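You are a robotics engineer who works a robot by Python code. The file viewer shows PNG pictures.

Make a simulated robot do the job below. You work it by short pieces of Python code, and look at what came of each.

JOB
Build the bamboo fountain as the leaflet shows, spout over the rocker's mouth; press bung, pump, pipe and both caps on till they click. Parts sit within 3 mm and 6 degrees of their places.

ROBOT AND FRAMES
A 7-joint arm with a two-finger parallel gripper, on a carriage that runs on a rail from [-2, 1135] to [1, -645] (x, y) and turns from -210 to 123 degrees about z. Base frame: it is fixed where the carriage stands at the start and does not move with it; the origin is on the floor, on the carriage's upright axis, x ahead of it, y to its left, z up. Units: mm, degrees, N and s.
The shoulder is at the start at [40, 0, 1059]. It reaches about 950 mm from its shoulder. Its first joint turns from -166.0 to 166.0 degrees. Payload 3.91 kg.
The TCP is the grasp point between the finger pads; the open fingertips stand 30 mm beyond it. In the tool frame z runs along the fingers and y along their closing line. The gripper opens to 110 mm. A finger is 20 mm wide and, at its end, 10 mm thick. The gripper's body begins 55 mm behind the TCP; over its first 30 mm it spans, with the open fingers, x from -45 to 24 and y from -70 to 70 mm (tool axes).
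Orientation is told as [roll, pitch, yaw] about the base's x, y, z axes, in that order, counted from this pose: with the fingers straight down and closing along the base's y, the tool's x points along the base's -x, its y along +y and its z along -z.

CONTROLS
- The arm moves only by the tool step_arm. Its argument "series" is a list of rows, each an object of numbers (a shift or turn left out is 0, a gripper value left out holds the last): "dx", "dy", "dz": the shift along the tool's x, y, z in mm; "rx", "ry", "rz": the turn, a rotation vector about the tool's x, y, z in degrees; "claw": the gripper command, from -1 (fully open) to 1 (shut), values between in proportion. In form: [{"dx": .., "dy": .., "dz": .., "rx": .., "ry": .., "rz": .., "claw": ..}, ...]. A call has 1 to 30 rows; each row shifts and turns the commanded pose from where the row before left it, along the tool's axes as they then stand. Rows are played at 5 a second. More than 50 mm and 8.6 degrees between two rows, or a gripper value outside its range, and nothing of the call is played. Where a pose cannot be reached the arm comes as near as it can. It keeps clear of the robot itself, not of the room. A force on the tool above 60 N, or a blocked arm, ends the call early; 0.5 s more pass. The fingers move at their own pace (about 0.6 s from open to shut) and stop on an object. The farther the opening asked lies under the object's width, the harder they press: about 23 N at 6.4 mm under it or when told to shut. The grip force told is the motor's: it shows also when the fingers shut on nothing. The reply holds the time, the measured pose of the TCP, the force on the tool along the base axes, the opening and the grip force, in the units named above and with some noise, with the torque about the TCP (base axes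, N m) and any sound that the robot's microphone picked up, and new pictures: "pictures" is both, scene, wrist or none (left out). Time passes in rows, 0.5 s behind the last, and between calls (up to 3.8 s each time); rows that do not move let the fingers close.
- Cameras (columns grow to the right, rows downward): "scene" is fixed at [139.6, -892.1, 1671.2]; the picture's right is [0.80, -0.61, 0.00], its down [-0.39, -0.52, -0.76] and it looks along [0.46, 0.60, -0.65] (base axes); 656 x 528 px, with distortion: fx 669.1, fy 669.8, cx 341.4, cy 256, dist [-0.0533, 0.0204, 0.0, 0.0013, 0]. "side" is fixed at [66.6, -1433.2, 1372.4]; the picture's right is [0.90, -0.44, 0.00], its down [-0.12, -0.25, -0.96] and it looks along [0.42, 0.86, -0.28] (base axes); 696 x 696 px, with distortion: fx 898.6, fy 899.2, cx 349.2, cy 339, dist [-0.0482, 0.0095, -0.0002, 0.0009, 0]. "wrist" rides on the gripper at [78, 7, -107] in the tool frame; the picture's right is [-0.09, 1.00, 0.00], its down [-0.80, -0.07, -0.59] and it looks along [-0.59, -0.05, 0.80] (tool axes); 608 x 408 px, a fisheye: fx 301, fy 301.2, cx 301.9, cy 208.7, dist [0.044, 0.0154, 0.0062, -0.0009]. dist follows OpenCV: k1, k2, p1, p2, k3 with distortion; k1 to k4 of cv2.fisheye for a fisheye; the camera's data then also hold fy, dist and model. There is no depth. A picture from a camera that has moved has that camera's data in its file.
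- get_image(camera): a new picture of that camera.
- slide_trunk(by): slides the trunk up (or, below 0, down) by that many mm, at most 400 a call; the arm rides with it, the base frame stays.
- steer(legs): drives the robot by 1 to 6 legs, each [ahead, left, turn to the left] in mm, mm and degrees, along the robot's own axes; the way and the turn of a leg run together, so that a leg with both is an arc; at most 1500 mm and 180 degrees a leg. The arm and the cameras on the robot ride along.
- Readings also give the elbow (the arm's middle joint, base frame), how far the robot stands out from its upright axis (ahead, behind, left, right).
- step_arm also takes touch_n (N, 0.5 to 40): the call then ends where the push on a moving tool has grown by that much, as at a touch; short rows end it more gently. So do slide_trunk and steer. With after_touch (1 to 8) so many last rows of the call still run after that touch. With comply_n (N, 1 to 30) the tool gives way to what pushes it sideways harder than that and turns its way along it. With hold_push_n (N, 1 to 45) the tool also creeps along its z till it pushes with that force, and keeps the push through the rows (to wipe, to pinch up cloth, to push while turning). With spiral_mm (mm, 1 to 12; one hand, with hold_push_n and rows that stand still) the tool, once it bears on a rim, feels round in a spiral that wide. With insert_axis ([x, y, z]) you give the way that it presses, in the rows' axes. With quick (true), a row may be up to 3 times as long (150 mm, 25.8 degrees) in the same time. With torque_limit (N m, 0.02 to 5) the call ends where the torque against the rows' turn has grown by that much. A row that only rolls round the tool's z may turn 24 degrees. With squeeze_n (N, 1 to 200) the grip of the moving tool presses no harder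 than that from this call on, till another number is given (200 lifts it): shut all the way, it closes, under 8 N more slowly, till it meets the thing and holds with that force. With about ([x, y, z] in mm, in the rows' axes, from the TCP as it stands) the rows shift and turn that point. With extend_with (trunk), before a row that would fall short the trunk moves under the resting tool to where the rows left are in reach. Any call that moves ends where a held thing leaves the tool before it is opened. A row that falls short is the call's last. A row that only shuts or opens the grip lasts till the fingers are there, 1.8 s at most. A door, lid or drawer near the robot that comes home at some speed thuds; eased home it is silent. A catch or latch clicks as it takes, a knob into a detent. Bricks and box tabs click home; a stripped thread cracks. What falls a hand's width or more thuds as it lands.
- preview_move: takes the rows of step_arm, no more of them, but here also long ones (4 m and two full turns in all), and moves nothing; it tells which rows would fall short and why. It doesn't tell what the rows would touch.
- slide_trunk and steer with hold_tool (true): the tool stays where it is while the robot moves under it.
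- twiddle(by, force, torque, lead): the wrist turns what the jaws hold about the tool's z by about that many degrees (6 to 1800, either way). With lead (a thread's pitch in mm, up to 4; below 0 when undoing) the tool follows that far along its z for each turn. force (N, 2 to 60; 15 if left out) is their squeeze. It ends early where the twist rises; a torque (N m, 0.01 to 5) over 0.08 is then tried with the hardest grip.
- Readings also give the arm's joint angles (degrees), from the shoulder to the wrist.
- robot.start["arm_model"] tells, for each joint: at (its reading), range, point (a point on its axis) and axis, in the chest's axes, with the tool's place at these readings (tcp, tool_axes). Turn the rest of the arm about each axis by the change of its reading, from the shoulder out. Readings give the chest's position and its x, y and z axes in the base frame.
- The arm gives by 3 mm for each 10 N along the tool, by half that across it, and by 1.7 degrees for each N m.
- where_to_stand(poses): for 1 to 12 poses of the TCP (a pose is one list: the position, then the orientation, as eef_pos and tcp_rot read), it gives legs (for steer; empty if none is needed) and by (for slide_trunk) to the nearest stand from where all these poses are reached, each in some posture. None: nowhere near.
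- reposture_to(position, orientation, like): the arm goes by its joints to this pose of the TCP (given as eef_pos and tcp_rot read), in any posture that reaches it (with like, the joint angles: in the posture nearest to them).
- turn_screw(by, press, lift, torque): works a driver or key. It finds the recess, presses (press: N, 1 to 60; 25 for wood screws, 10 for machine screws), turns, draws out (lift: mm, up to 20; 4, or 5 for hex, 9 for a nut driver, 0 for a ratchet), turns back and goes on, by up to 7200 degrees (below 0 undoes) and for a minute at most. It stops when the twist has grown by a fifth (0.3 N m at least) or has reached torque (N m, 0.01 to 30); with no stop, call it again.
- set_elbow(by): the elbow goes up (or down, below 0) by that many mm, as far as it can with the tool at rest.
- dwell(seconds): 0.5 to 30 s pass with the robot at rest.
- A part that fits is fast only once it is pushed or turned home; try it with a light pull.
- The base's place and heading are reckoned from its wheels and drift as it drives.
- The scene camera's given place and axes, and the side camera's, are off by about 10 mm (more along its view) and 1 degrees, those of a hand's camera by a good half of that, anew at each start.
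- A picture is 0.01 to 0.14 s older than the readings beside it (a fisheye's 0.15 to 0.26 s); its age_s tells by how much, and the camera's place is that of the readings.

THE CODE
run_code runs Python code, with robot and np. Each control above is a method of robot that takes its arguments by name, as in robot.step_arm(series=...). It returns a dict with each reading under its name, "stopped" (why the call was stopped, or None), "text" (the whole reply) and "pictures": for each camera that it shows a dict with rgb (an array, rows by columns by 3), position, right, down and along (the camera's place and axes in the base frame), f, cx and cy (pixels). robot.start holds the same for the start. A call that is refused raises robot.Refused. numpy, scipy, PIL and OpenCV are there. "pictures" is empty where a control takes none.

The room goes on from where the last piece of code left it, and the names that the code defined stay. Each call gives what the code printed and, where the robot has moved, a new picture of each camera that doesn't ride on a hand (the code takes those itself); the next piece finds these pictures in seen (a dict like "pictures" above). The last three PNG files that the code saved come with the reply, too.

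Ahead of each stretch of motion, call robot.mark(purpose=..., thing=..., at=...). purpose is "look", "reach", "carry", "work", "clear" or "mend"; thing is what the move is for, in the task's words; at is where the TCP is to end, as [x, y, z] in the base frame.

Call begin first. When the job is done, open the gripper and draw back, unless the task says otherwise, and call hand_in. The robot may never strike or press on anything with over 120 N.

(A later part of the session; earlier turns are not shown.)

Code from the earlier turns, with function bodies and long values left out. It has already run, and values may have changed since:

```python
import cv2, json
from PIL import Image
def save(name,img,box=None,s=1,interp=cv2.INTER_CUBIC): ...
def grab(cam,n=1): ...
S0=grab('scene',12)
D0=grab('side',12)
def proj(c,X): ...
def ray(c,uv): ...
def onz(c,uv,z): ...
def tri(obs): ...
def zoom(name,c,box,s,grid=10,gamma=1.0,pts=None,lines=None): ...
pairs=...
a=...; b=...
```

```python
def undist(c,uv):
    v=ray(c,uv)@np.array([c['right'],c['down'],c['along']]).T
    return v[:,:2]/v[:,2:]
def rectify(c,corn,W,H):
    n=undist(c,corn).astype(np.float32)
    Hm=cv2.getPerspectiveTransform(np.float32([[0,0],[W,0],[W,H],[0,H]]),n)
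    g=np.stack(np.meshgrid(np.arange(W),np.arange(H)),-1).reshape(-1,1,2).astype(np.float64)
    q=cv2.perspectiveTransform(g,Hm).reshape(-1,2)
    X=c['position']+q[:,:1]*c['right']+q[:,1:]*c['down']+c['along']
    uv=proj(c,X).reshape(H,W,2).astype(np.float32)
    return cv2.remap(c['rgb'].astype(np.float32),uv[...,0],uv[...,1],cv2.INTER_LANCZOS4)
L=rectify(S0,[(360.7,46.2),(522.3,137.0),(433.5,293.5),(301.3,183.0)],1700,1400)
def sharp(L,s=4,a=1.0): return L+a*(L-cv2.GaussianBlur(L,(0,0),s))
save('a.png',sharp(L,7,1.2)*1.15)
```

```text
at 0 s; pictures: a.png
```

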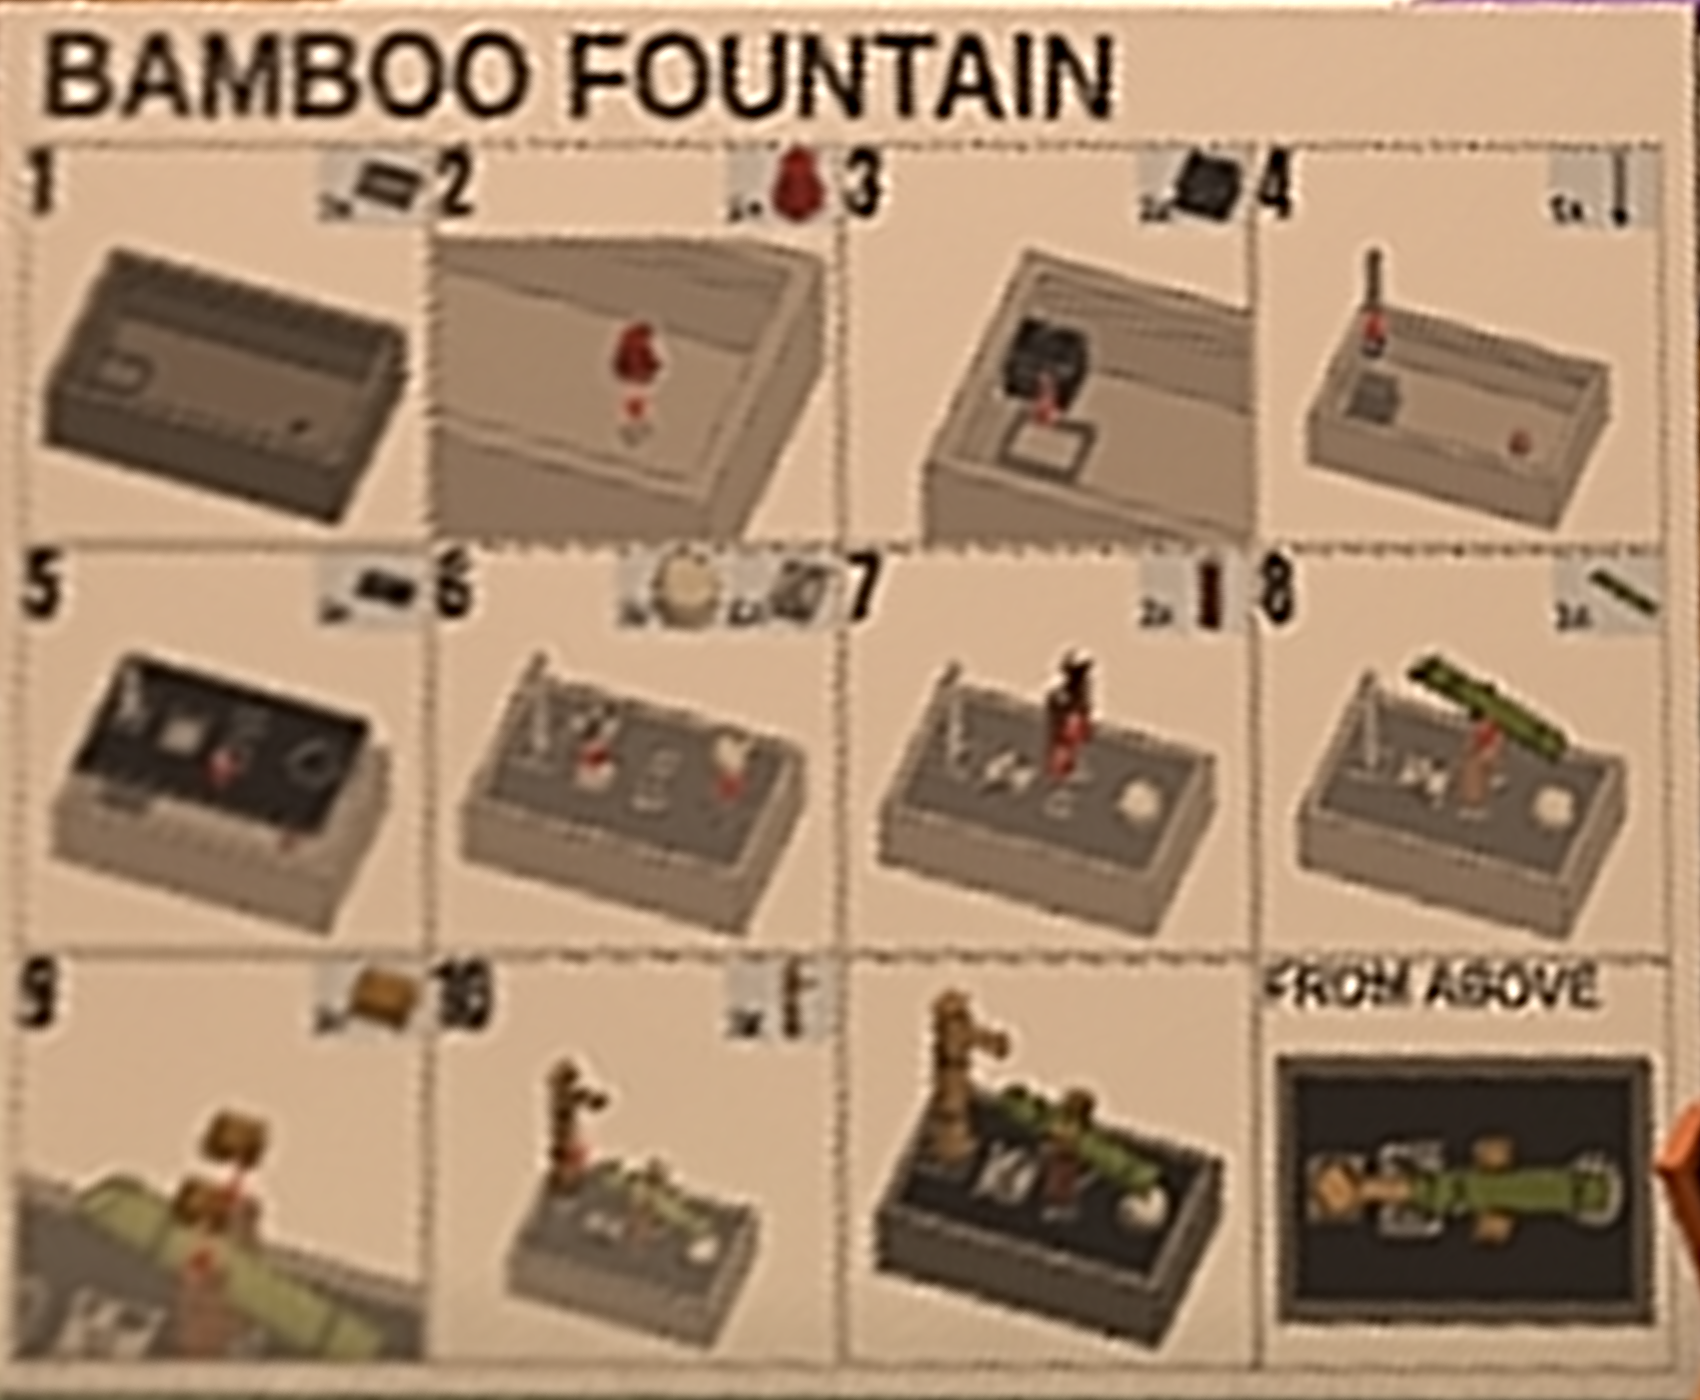

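```python
from scipy.spatial.transform import Rotation as Rot, Slerp
from scipy.optimize import least_squares
for i in range(4):
    r=robot.get_image(camera='wrist'); w=r['pictures']['wrist']; print(np.round(w['position'],2),np.round(w['along']*1000,1),np.round(w['right']*1000,1),w['age_s'])
print(r['text'],r['taken'])
AM=robot.start['arm_model']
R0=np.diag([-1.,1,-1])
def rpy2R(e): return Rot.from_euler('xyz',e,degrees=True).as_matrix()@R0
def R2rpy(R): return Rot.from_matrix(R@R0.T).as_euler('xyz',degrees=True)
def fk(q,full=False):
    Rm=np.eye(3); t=np.zeros(3); pts=[]
    for i in range(7):
        a=np.array(AM['axis'][i]); a=a/np.linalg.norm(a); p=np.array(AM['point'][i])
        pts.append(Rm@p+t)
        Ri=Rot.from_rotvec(a*np.radians(q[i]-AM['at'][i])).as_matrix()
        t=t+Rm@(p-Ri@p); Rm=Rm@Ri
    P=Rm@np.array(AM['tcp'])+t; R=Rm@np.array(AM['tool_axes']).T
    return (P,R,np.array(pts)) if full else (P,R)
pts=fk(AM['at'],True)[2]
print(np.linalg.norm(pts[3]-pts[1]),np.linalg.norm(pts[5]-pts[3]))
for e in [2,10,20,30,45,60]:
    q=list(AM['at']); q[3]=e; pts=fk(q,True)[2]; print(e,np.linalg.norm(pts[5]-pts[1]))
more={'fr_l':((223.3,228.5),None),'fr_t':((241.5,219.3),(252.0,359.5)),'fr_r':((258.5,231.7),(265.2,367.5)),'fr_b':((240,242),None),'drain':((305.6,284.7),None)}
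for k,(a,b) in more.items():
    if b: print(k,tri([(S0,a),(D0,b)]))
    print(k,onz(S0,a,876))
a=zoom(None,S0,(405,115,465,180),14,0,0.6); b=zoom(None,D0,(420,245,480,310),14,0,0.6)
Image.fromarray(np.hstack([a,b])).save('a.png')
```

```text
[  77.5 -404.  1257.1] [ 592.7  -53.8 -803.6] [ 88.5 996.1  -1.3] 0.211
[  77.5 -404.  1257.1] [ 592.7  -53.8 -803.6] [ 88.5 996.1  -1.3] 0.211
[  77.5 -404.  1257.1] [ 592.7  -53.8 -803.6] [ 88.5 996.1  -1.3] 0.211
[  77.5 -404.  1257.1] [ 592.7  -53.8 -803.6] [ 88.5 996.1  -1.3] 0.211
taken 
381.8333275134584 362.00295578903774
2 741.1878525747843
10 743.7567508912609
20 741.8761565261782
30 734.3535000456839
45 712.6278341880173
60 678.7192558525351
fr_l [[568.05  46.02 876.  ]]
fr_t (array([601.18,  49.04, 875.99]), [array([-4. ,  2.1]), array([ 4.6, -1.6])])
fr_t [[610.8   49.76 876.  ]]
fr_r (array([607.13,  -3.46, 875.43]), [array([-4.2,  2.2]), array([ 4.8, -1.7])])
fr_r [[616.73  -3.43 876.  ]]
fr_b [[572.75  -8.71 876.  ]]
drain [[ 603.81 -178.77  876.  ]]
at 0 s; pictures: a.png
```

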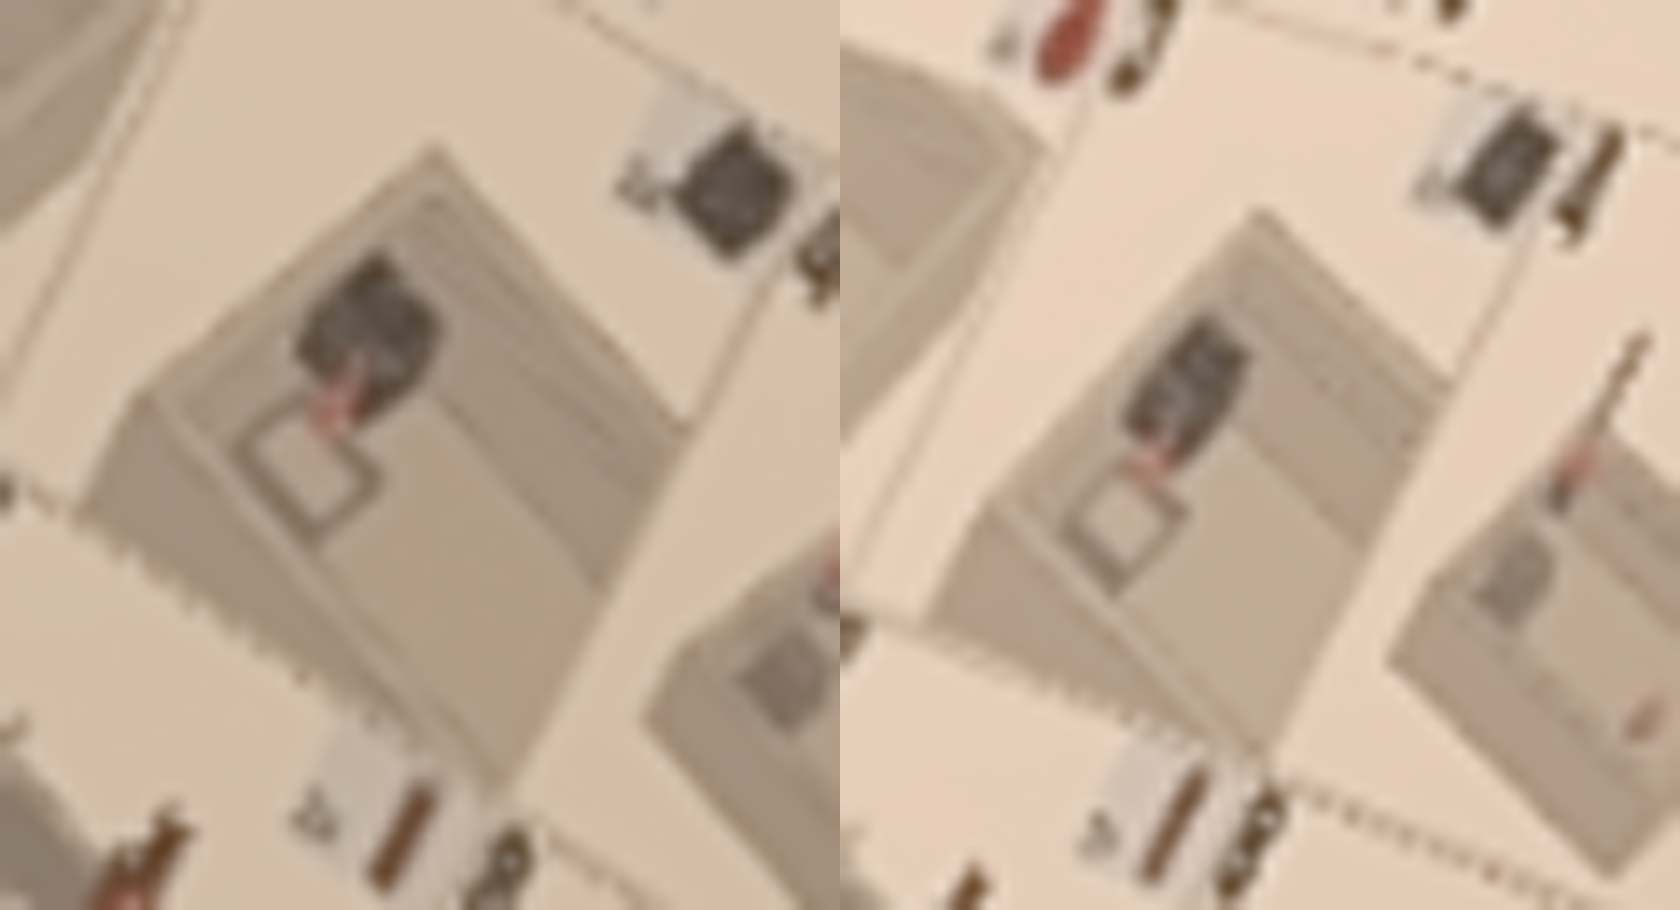

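```python
def tool(yaw=0,tilt=0,roll=0):
    # tilt>0: fingers point away from the camera side (outward at yaw 0)
    return Rot.from_euler('z',yaw,degrees=True).as_matrix()@Rot.from_euler('y',-tilt,degrees=True).as_matrix()@Rot.from_euler('x',roll,degrees=True).as_matrix()@R0
print(tool(0,20))
LO=np.array([a for a,b in AM['range']]); HI=np.array([b for a,b in AM['range']])
def ik(P,R,base,q0=None,n=6):
    best=None; rng=np.random.default_rng(0)
    for k in range(n):
        qs=np.array(q0 if (q0 is not None and k==0) else [rng.uniform(-60,60),50,rng.uniform(-50,50),60,0,70,rng.uniform(-90,90)],float)
        qs=np.clip(qs,LO+1,HI-1)
        def f(q):
            p,r=fk(q); return np.r_[p+base-P,200*Rot.from_matrix(r@R.T).as_rotvec(),0.002*(q-qs)]
        s=least_squares(f,qs,bounds=(LO,HI),max_nfev=60)
        e=np.linalg.norm(s.fun[:6])
        if best is None or e<best[0]-0.05: best=(e,s.x)
        if e<0.1: break
    return round(best[0],1),best[1].round(0)
for yc in [-500,-560,-620]:
    B=np.array([0,yc,1059.])
    print(yc)
    def T(name,pt,R,back=22): print('  ',name,ik(np.array(pt)-back*R[:,2],R,B))
    T('bung',(780,-612,885),tool(-5,20))
    T('drain',(598,-180,885),tool(30,20))
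    T('pump',(648,-610,876),tool(107,58)@Rot.from_euler('z',180,degrees=True).as_matrix())
    T('frame',(585,22,885),tool(4,32))
    T('pipe',(748,-515,985),tool(0,25))
    T('pipe2',(585,22,1020),tool(45,25))
a=zoom('a.png',S0,(0,180,130,500),4,20,0.5)
```

```text
[[-0.94  0.    0.34]
 [ 0.    1.    0.  ]
 [-0.34  0.   -0.94]]
-500
   bung (np.float64(0.0), array([ -2.,  58., -22.,  62.,  29.,  44., -20.]))
   drain (np.float64(0.0), array([-37.,  42., -10.,  92.,  14.,  27., -11.]))
   pump (np.float64(0.0), array([ 23.,  78.,  -4.,  34.,  46., 109.,  46.]))
   frame (np.float64(0.0), array([-59.,  58., -18.,  64., -14.,  38.,  59.]))
   pipe (np.float64(0.0), array([-14.,  43., -25.,  77.,  27.,  40., -19.]))
   pipe2 (np.float64(0.0), array([-51.,  47., -14.,  60.,  15.,  49.,  -9.]))
-560
   bung (np.float64(0.0), array([ -8.,  57., -24.,  65.,  28.,  43., -15.]))
   drain (np.float64(0.0), array([-41.,  46.,  -9.,  84.,   9.,  31.,  -2.]))
   pump (np.float64(0.0), array([ 18.,  72.,  -4.,  48.,  47., 101.,  44.]))
   frame (np.float64(0.0), array([-65.,  70., -32.,  44.,   6.,  49.,  51.]))
   pipe (np.float64(0.0), array([-21.,  43., -27.,  77.,  26.,  40., -12.]))
   pipe2 (np.float64(0.0), array([-52.,  58., -15.,  40.,  14.,  58.,  -3.]))
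-620
   bung (np.float64(0.0), array([-14.,  57., -26.,  65.,  28.,  43.,  -9.]))
   drain (np.float64(0.0), array([-50.,  52., -19.,  74.,  19.,  37.,  -2.]))
   pump (np.float64(0.0), array([12., 68., -5., 56., 51., 96., 44.]))
   frame (np.float64(13.9), array([-57.,  83.,  -7.,  12., -20.,  64.,  58.]))
   pipe (np.float64(0.0), array([-27.,  45., -29.,  75.,  24.,  41.,  -6.]))
   pipe2 (np.float64(15.0), array([-51.,  72.,  -6.,  12.,   4.,  69.,   5.]))
at 0 s; pictures: a.png
```

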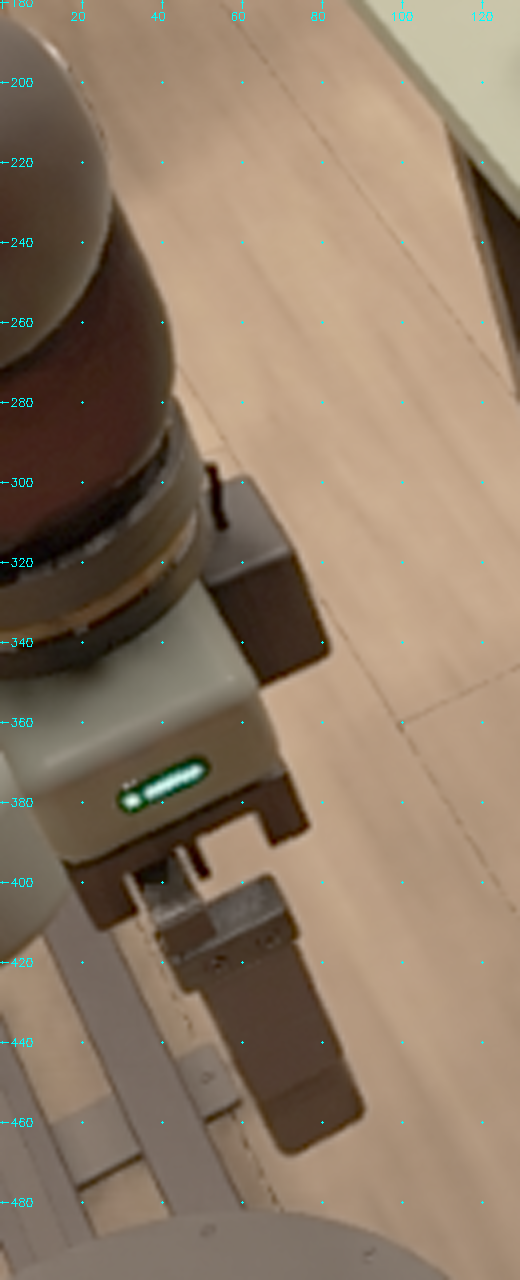

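```python
from scipy.interpolate import CubicSpline, PchipInterpolator
ST={'P':np.array([154.9,-410.3,1149.3]),'R':rpy2R([0,0,0]),'claw':-1.0,'last':robot.start,'station':0}
LOG=[]; V={}
def claw_of(w): return float(np.clip(1-2*w/110.,-1,1))
def mkrows(poses,claws=None,P=None,R=None):
    P=ST['P'].copy() if P is None else P; R=ST['R'].copy() if R is None else R
    rows=[]
    for i,(p,r) in enumerate(poses):
        d=R.T@(p-P); rv=np.degrees(Rot.from_matrix(R.T@r).as_rotvec())
        row=dict(dx=d[0],dy=d[1],dz=d[2],rx=rv[0],ry=rv[1],rz=rv[2]); row={k:float(v) for k,v in row.items()}
        if claws is not None and claws[i] is not None: row['claw']=float(claws[i])
        rows.append(row); P=p;R=r
    return rows
def path(wps,step=38,astep=7,ease=True,nmin=2):
    Ps=[ST['P']]+[np.array(w[0],float) for w in wps]; Rs=[ST['R']]
    for w in wps: Rs.append(Rs[-1] if w[1] is None else w[1])
    c=[0]
    for i in range(len(wps)):
        c.append(c[-1]+max(np.linalg.norm(Ps[i+1]-Ps[i])/step,np.degrees(Rot.from_matrix(Rs[i].T@Rs[i+1]).magnitude())/astep,1e-3))
    c=np.array(c); sp=PchipInterpolator(c,np.array(Ps)) ; sl=Slerp(c,Rot.from_matrix(np.array(Rs)))
    n=max(nmin,int(np.ceil(c[-1]))+(2 if ease and c[-1]>2 else 0))
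    while True:
        wv=np.ones(n)
        if ease and n>=4: wv[0]=.4; wv[-1]=.35; wv[1]=.8; wv[-2]=.75
        s=np.clip(np.cumsum(wv)/wv.sum()*c[-1],0,c[-1])
        poses=[(sp(x),sl(x).as_matrix()) for x in s]
        rows=mkrows(poses)
        if all(np.linalg.norm([r['dx'],r['dy'],r['dz']])<48 and np.linalg.norm([r['rx'],r['ry'],r['rz']])<8.4 for r in rows): return poses
        n+=1
def show(r):
    print('t',r['clock'],'pos',r['eef_pos'],'rot',r['tcp_rot'],'F',r['contact_force'],'T',r['ft_torque'],'grip',r['grip_width'],r['grip_force'],'q',r['joint angles'],'stopped',r['stopped'])
    ex={k:v for k,v in r.items() if k not in robot.start}
    if ex: print('   extra',ex)
    known=set(robot.start.keys())
    for ln in r['text'].split('\n'):
        if ln.split(':')[0] not in known: print('   >>',ln)
def meas(r=None):
    r=r or ST['last']; return np.array(r['eef_pos']),rpy2R(r['tcp_rot'])
def play(poses,claws=None,**kw):
    while poses:
        ch=poses[:30]; cl=None if claws is None else claws[:30]
        r=robot.step_arm(series=mkrows(ch,cl),**kw); ST['last']=r; LOG.append(r)
        if cl is not None:
            for x in cl:
                if x is not None: ST['claw']=x
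        show(r)
        if r['stopped']:
            ST['P'],ST['R']=meas(r); return r
        ST['P'],ST['R']=np.array(ch[-1][0]),ch[-1][1]
        p,R=meas(r); print('   err',(p-ST['P']).round(1),np.degrees(Rot.from_matrix(R@ST['R'].T).as_rotvec()).round(2))
        poses=poses[30:]; claws=None if claws is None else claws[30:]
    return r
def move(wps,width=None,wfrac=(0,0.7),step=38,astep=7,nmin=2,check=True,ease=True,**kw):
    poses=path(wps,step,astep,ease,nmin); claws=None
    if width is not None:
        n=len(poses); c0=ST['claw']; c1=claw_of(width); claws=[]
        i0=int(wfrac[0]*n); i1=max(i0+1,int(wfrac[1]*n))
        k=max(1,min(i1-i0,int(abs(c1-c0)*55/6)))
        for i in range(n): claws.append(None if i<i0 else c0+(c1-c0)*min(1,(i-i0+1)/k))
    if check:
        pv=robot.preview_move(series=mkrows(poses[:30]))
        t=pv['text'] if isinstance(pv,dict) else str(pv)
        if check=='only': print(pv); return
        ST['pv']=t
    return play(poses,claws,**kw)
def snap(name,cams=('wrist',),n=4):
    for c in cams:
        p=grab(c,n); p.pop('ims'); p['station']=ST['station']; p['cmd']=(ST['P'].copy(),ST['R'].copy()); p['meas']=meas(); p['cam']=c; p['gw']=ST['last']['grip_width']
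        V[name+'_'+c]=p
    return V[name+'_'+cams[0]]
ALL=('wrist','scene','side')
snap('v0',ALL)
move([((420,-340,1140),tool(0,0))],check='only')
robot.mark(purpose='reach',thing='bung',at=[770,-612,905])
move([((420,-340,1140),tool(0,0))])
w=snap('v1',ALL); print(w['position'],w['age_s'])
zoom('a.png',w,(0,0,608,300),3,20,0.8)
```

```text
{'stopped': None, 'text': 'every row is in reach', 'every row is in reach': '', 'pictures': {}}
t 2.5 pos [418.3, -338.9, 1141.7] rot [-0.1, 0.0, 0.0] F [0.6, -0.9, 0.1] T [-0.02, 0.0, 0.02] grip 110.0 0.1 q [31.8, 18.1, -12.8, 88.3, 4.1, 74.0, -45.1] stopped None
   extra {"joints allow a turn about the tool's z of": [260.0, -130.0]}
   >> joints allow a turn about the tool's z of: [260.0, -130.0]
   err [-1.7  1.1  1.7] [-0.1  0.   0. ]
[ 342.  -331.4 1248.1] 0.233
at 3 s; pictures: scene, side, a.png
```

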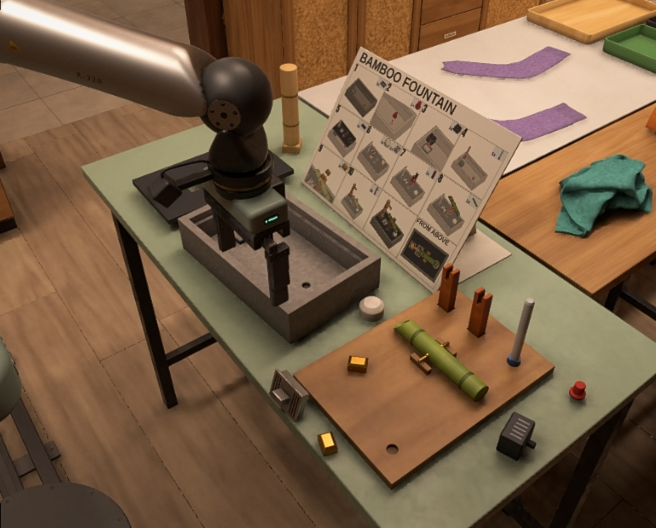

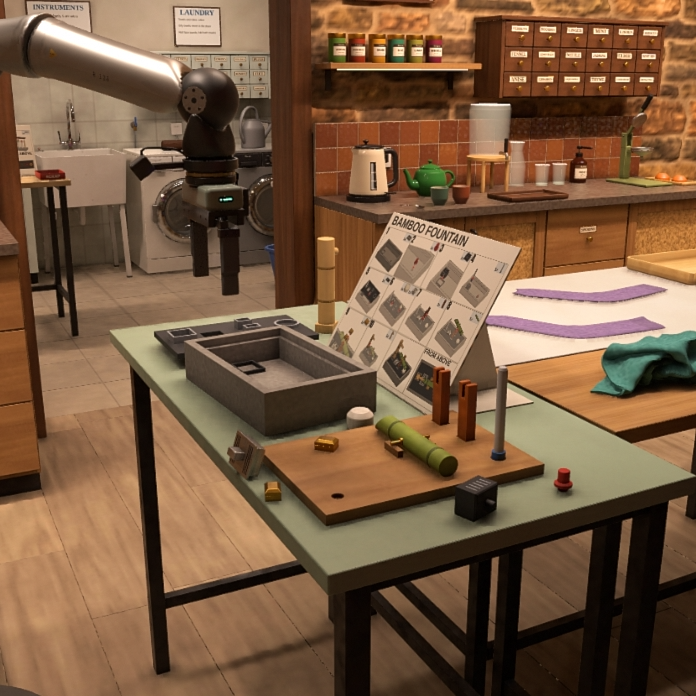

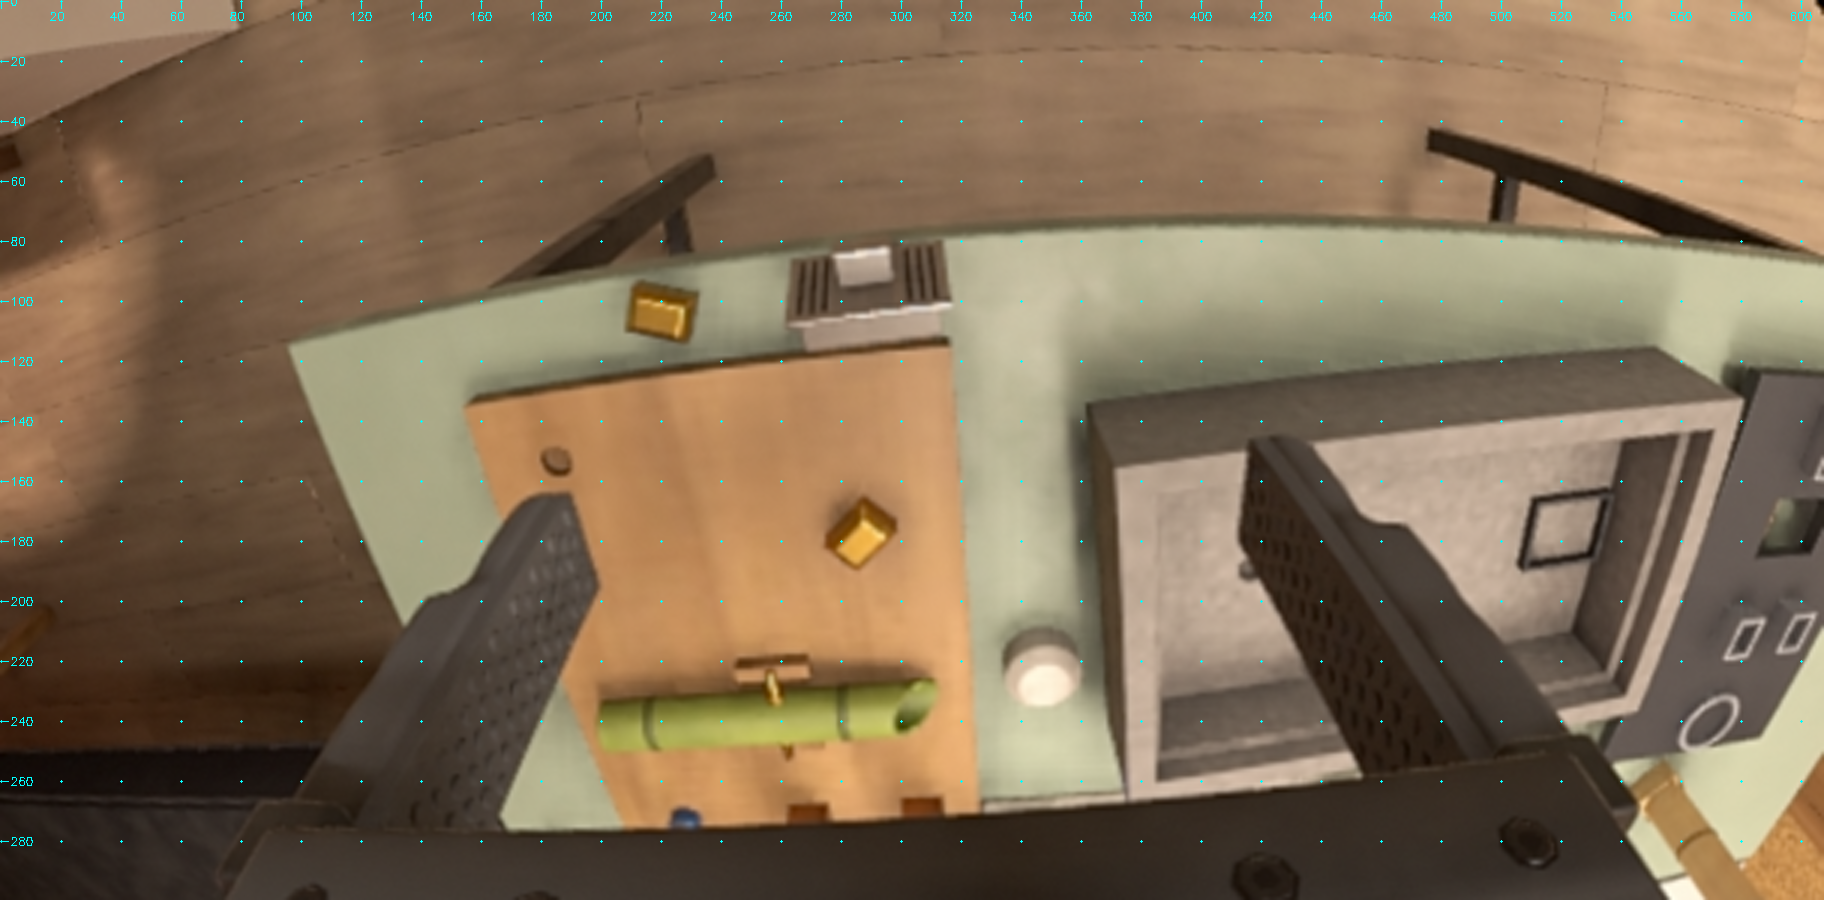

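```python
r=move([((600,-90,1120),tool(0,0))])
w=snap('v2',ALL); print(w['position'],w['age_s'],w['along'],w['right'])
zoom('a.png',w,(0,0,608,300),3,20,0.8)
```

```text
t 5.1 pos [600.2, -88.4, 1122.3] rot [-0.1, 0.1, 0.0] F [-0.2, -0.5, -0.1] T [0.01, -0.04, 0.01] grip 110.0 0.0 q [6.4, 27.6, -3.9, 76.9, 1.8, 75.7, -10.3] stopped None
   extra {"joints allow a turn about the tool's z of": [220.0, -200.0]}
   >> joints allow a turn about the tool's z of: [220.0, -200.0]
   err [0.2 1.6 2.3] [-0.1  0.1  0. ]
[ 522.8  -81.6 1227.1] 0.231 [ 0.59 -0.05 -0.8 ] [ 0.09  1.   -0.  ]
at 5 s; pictures: scene, side, a.png
```

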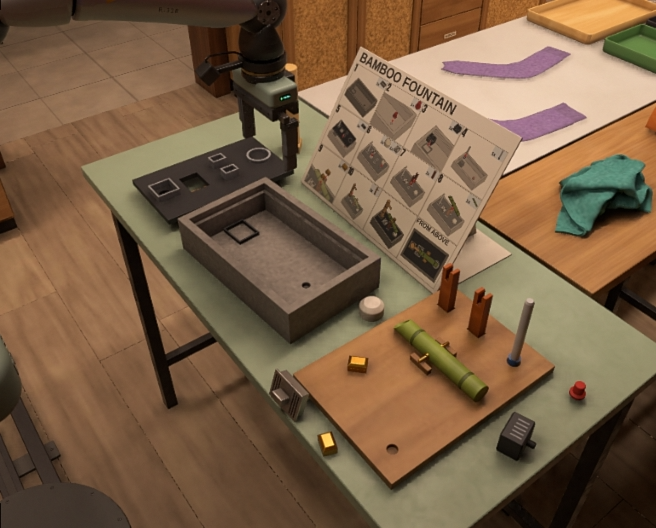

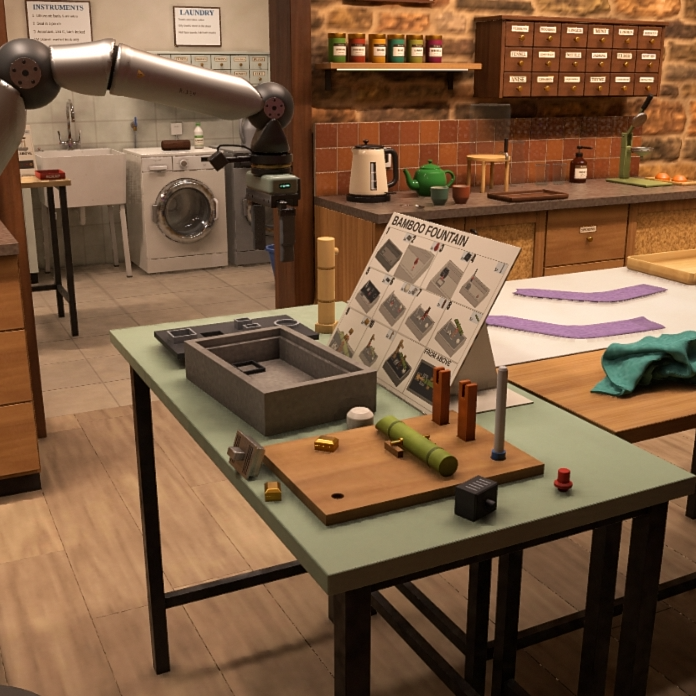

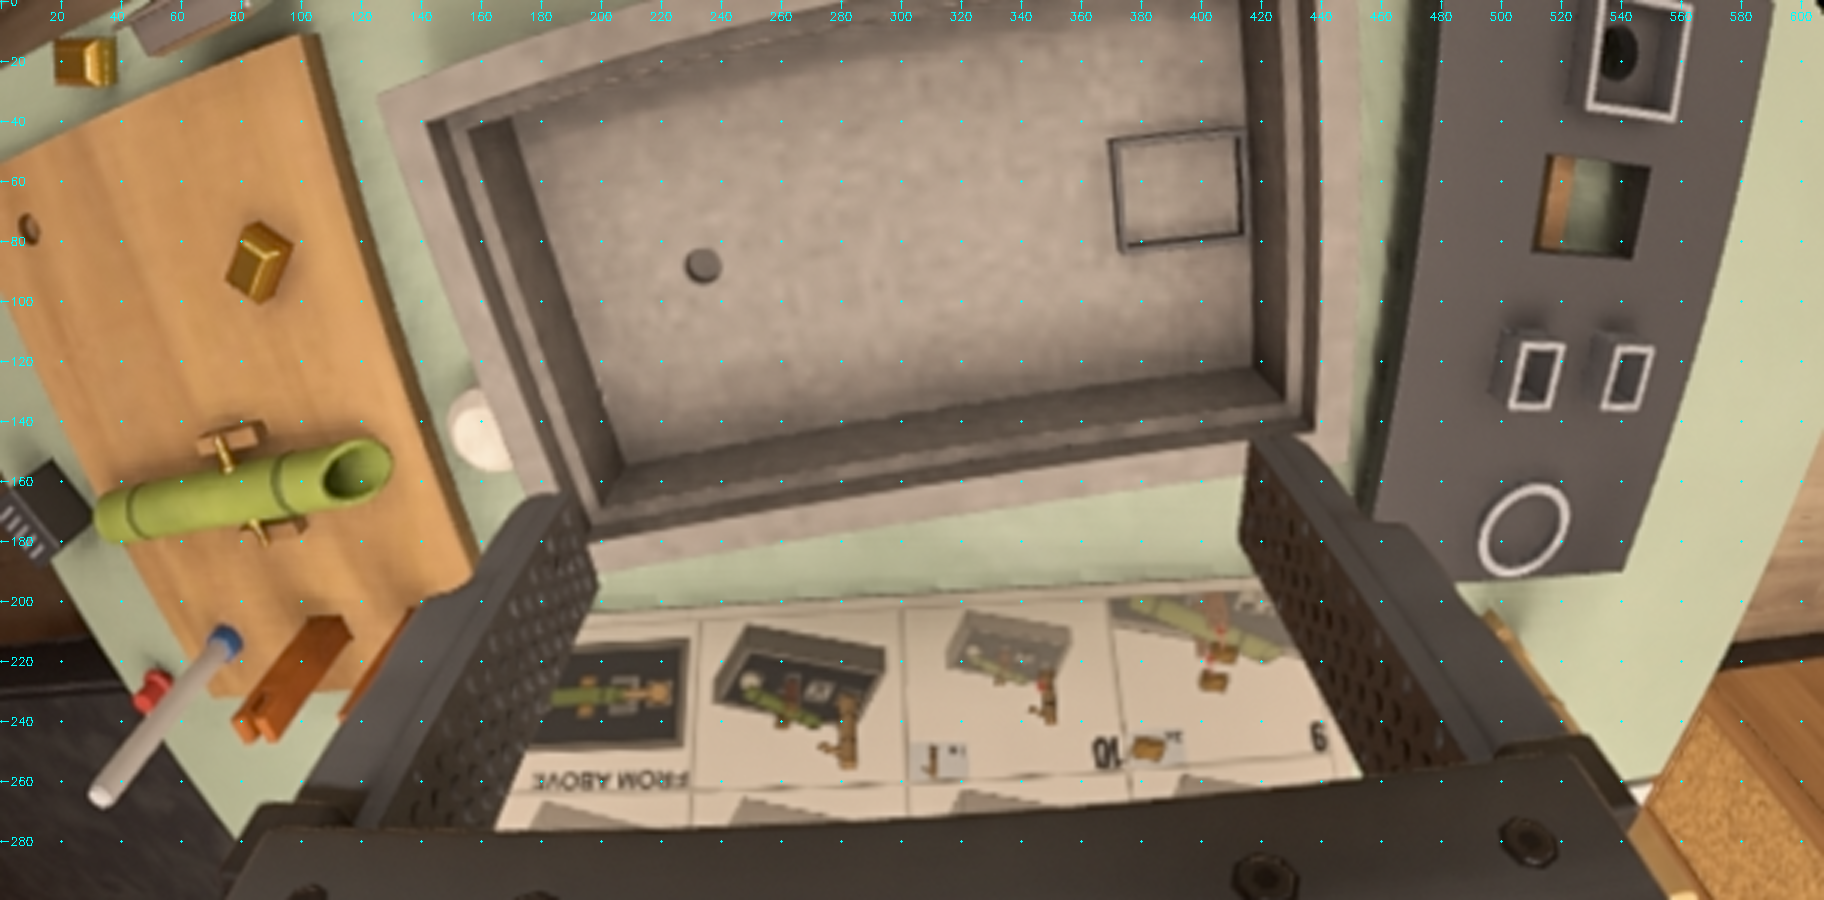

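```python
def drive(left,**kw):
    p0,R0_=meas(); b0=np.array(ST['last']['robot x, y, heading'])
    r=robot.steer(legs=[[0,left,0]],**kw); ST['last']=r; LOG.append(r); show(r); print(r['robot x, y, heading'],r['chest position'],r['chest axes'])
    ST['station']+=1; ST['P'],ST['R']=meas(r); return r
r=drive(-520)
w=snap('v3',ALL); print(w['position'],w['age_s'],w['along']*1000,w['right']*1000)
zoom('a.png',w,(0,0,608,300),3,20,0.8)
```

```text
t 8.3 pos [601.2, -611.0, 1122.1] rot [-0.1, 0.0, -0.1] F [0.2, -0.1, -0.4] T [-0.03, 0.0, 0.01] grip 110.0 0.0 q [6.5, 27.6, -3.9, 76.8, 1.8, 75.6, -10.4] stopped None
[-2.1, -522.8, -0.1] [1.7, -519.1, 1059.6] [[1.0, -0.0016, 0.0001], [0.0016, 1.0, 0.0001], [-0.0001, -0.0001, 1.0]]
[ 522.7 -602.9 1228.8] 0.218 [ 593.4  -51.9 -803.3] [ 87.8 996.2   0.6]
at 8 s; pictures: scene, side, a.png
```

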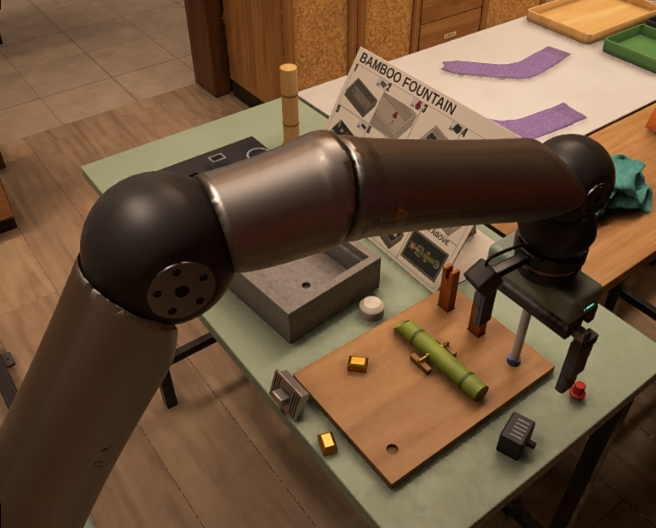

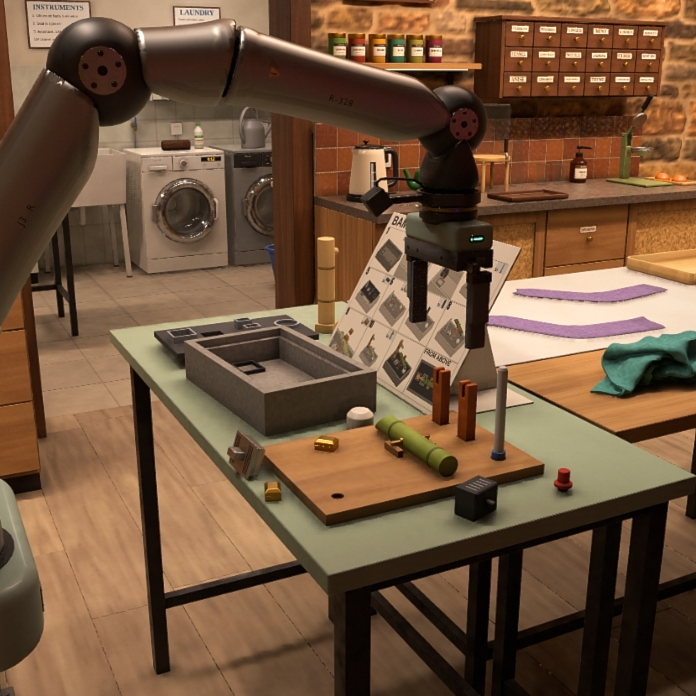

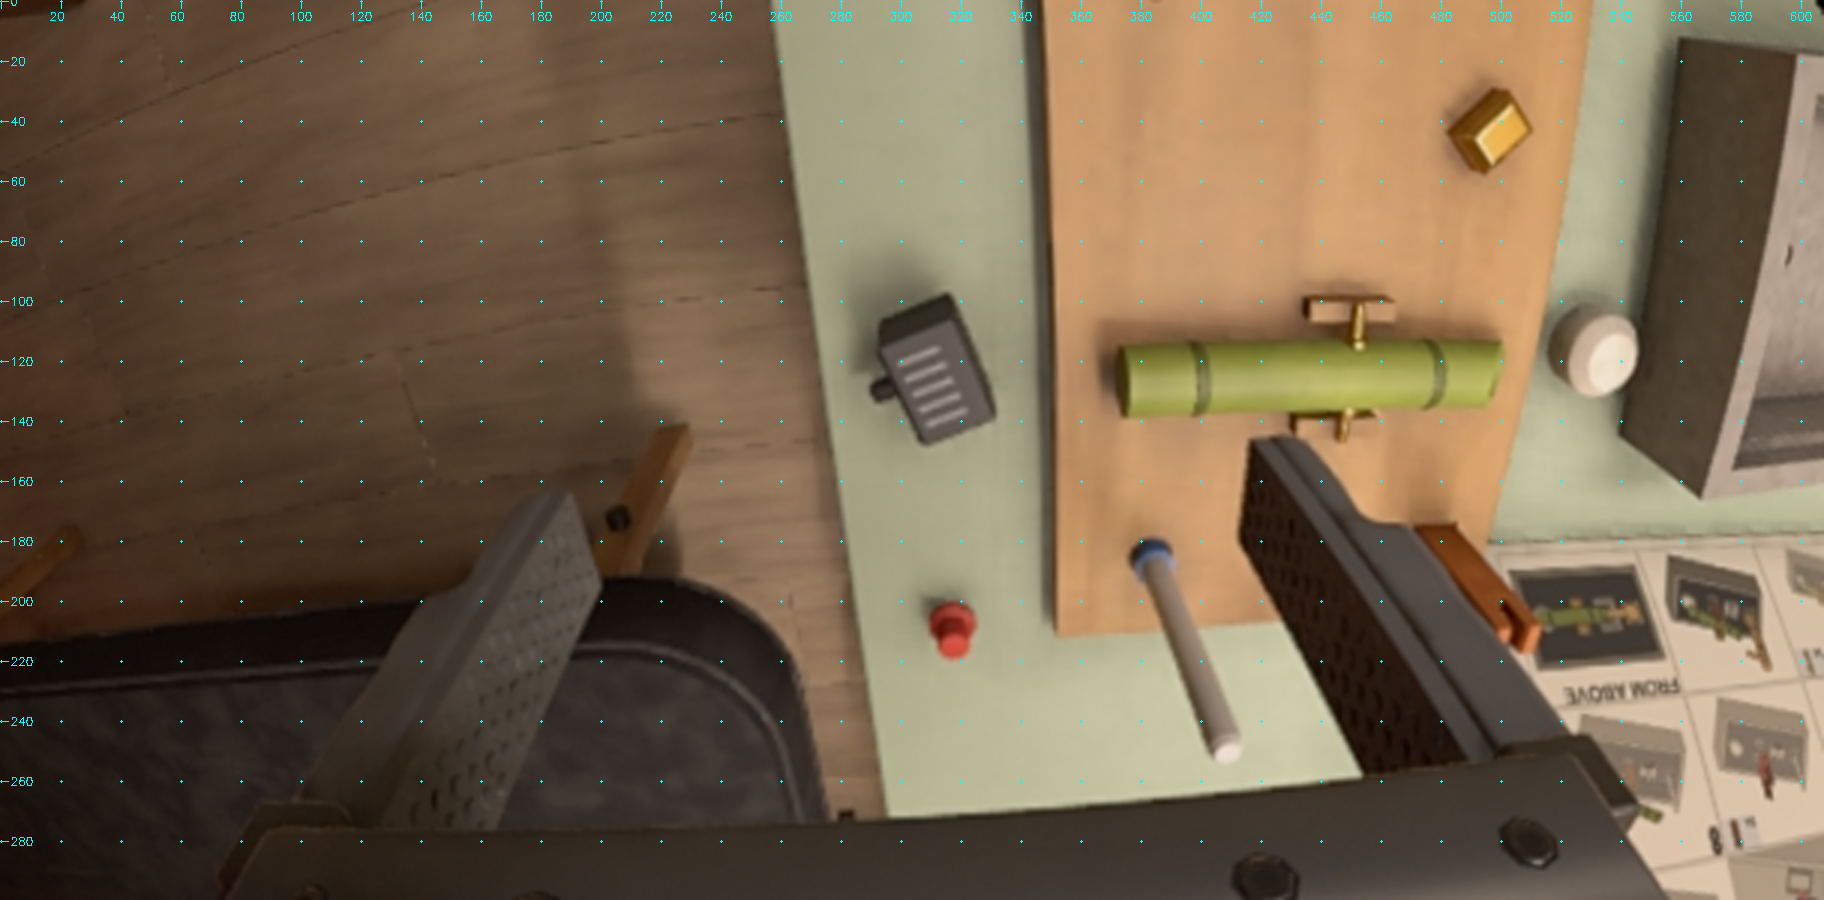

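```python
a=zoom(None,V['v3_wrist'],(120,150,220,290),7,10,0.55); b=zoom(None,V['v1_wrist'],(400,135,510,275),7,10,0.55)
Image.fromarray(np.hstack([a,b])).save('a.png')
a=zoom(None,V['v3_side'],(395,225,505,360),7,10,0.55); b=zoom(None,V['v3_scene'],(530,275,620,410),7,10,0.55)
Image.fromarray(np.hstack([a,b])).save('b.png')
a=zoom(None,V['v1_side'],(170,175,260,310),7,10,0.55); b=zoom(None,V['v1_scene'],(195,185,305,320),7,10,0.55)
Image.fromarray(np.hstack([a,b])).save('c.png')
```

```text
at 8 s; pictures: a.png, b.png, c.png
```

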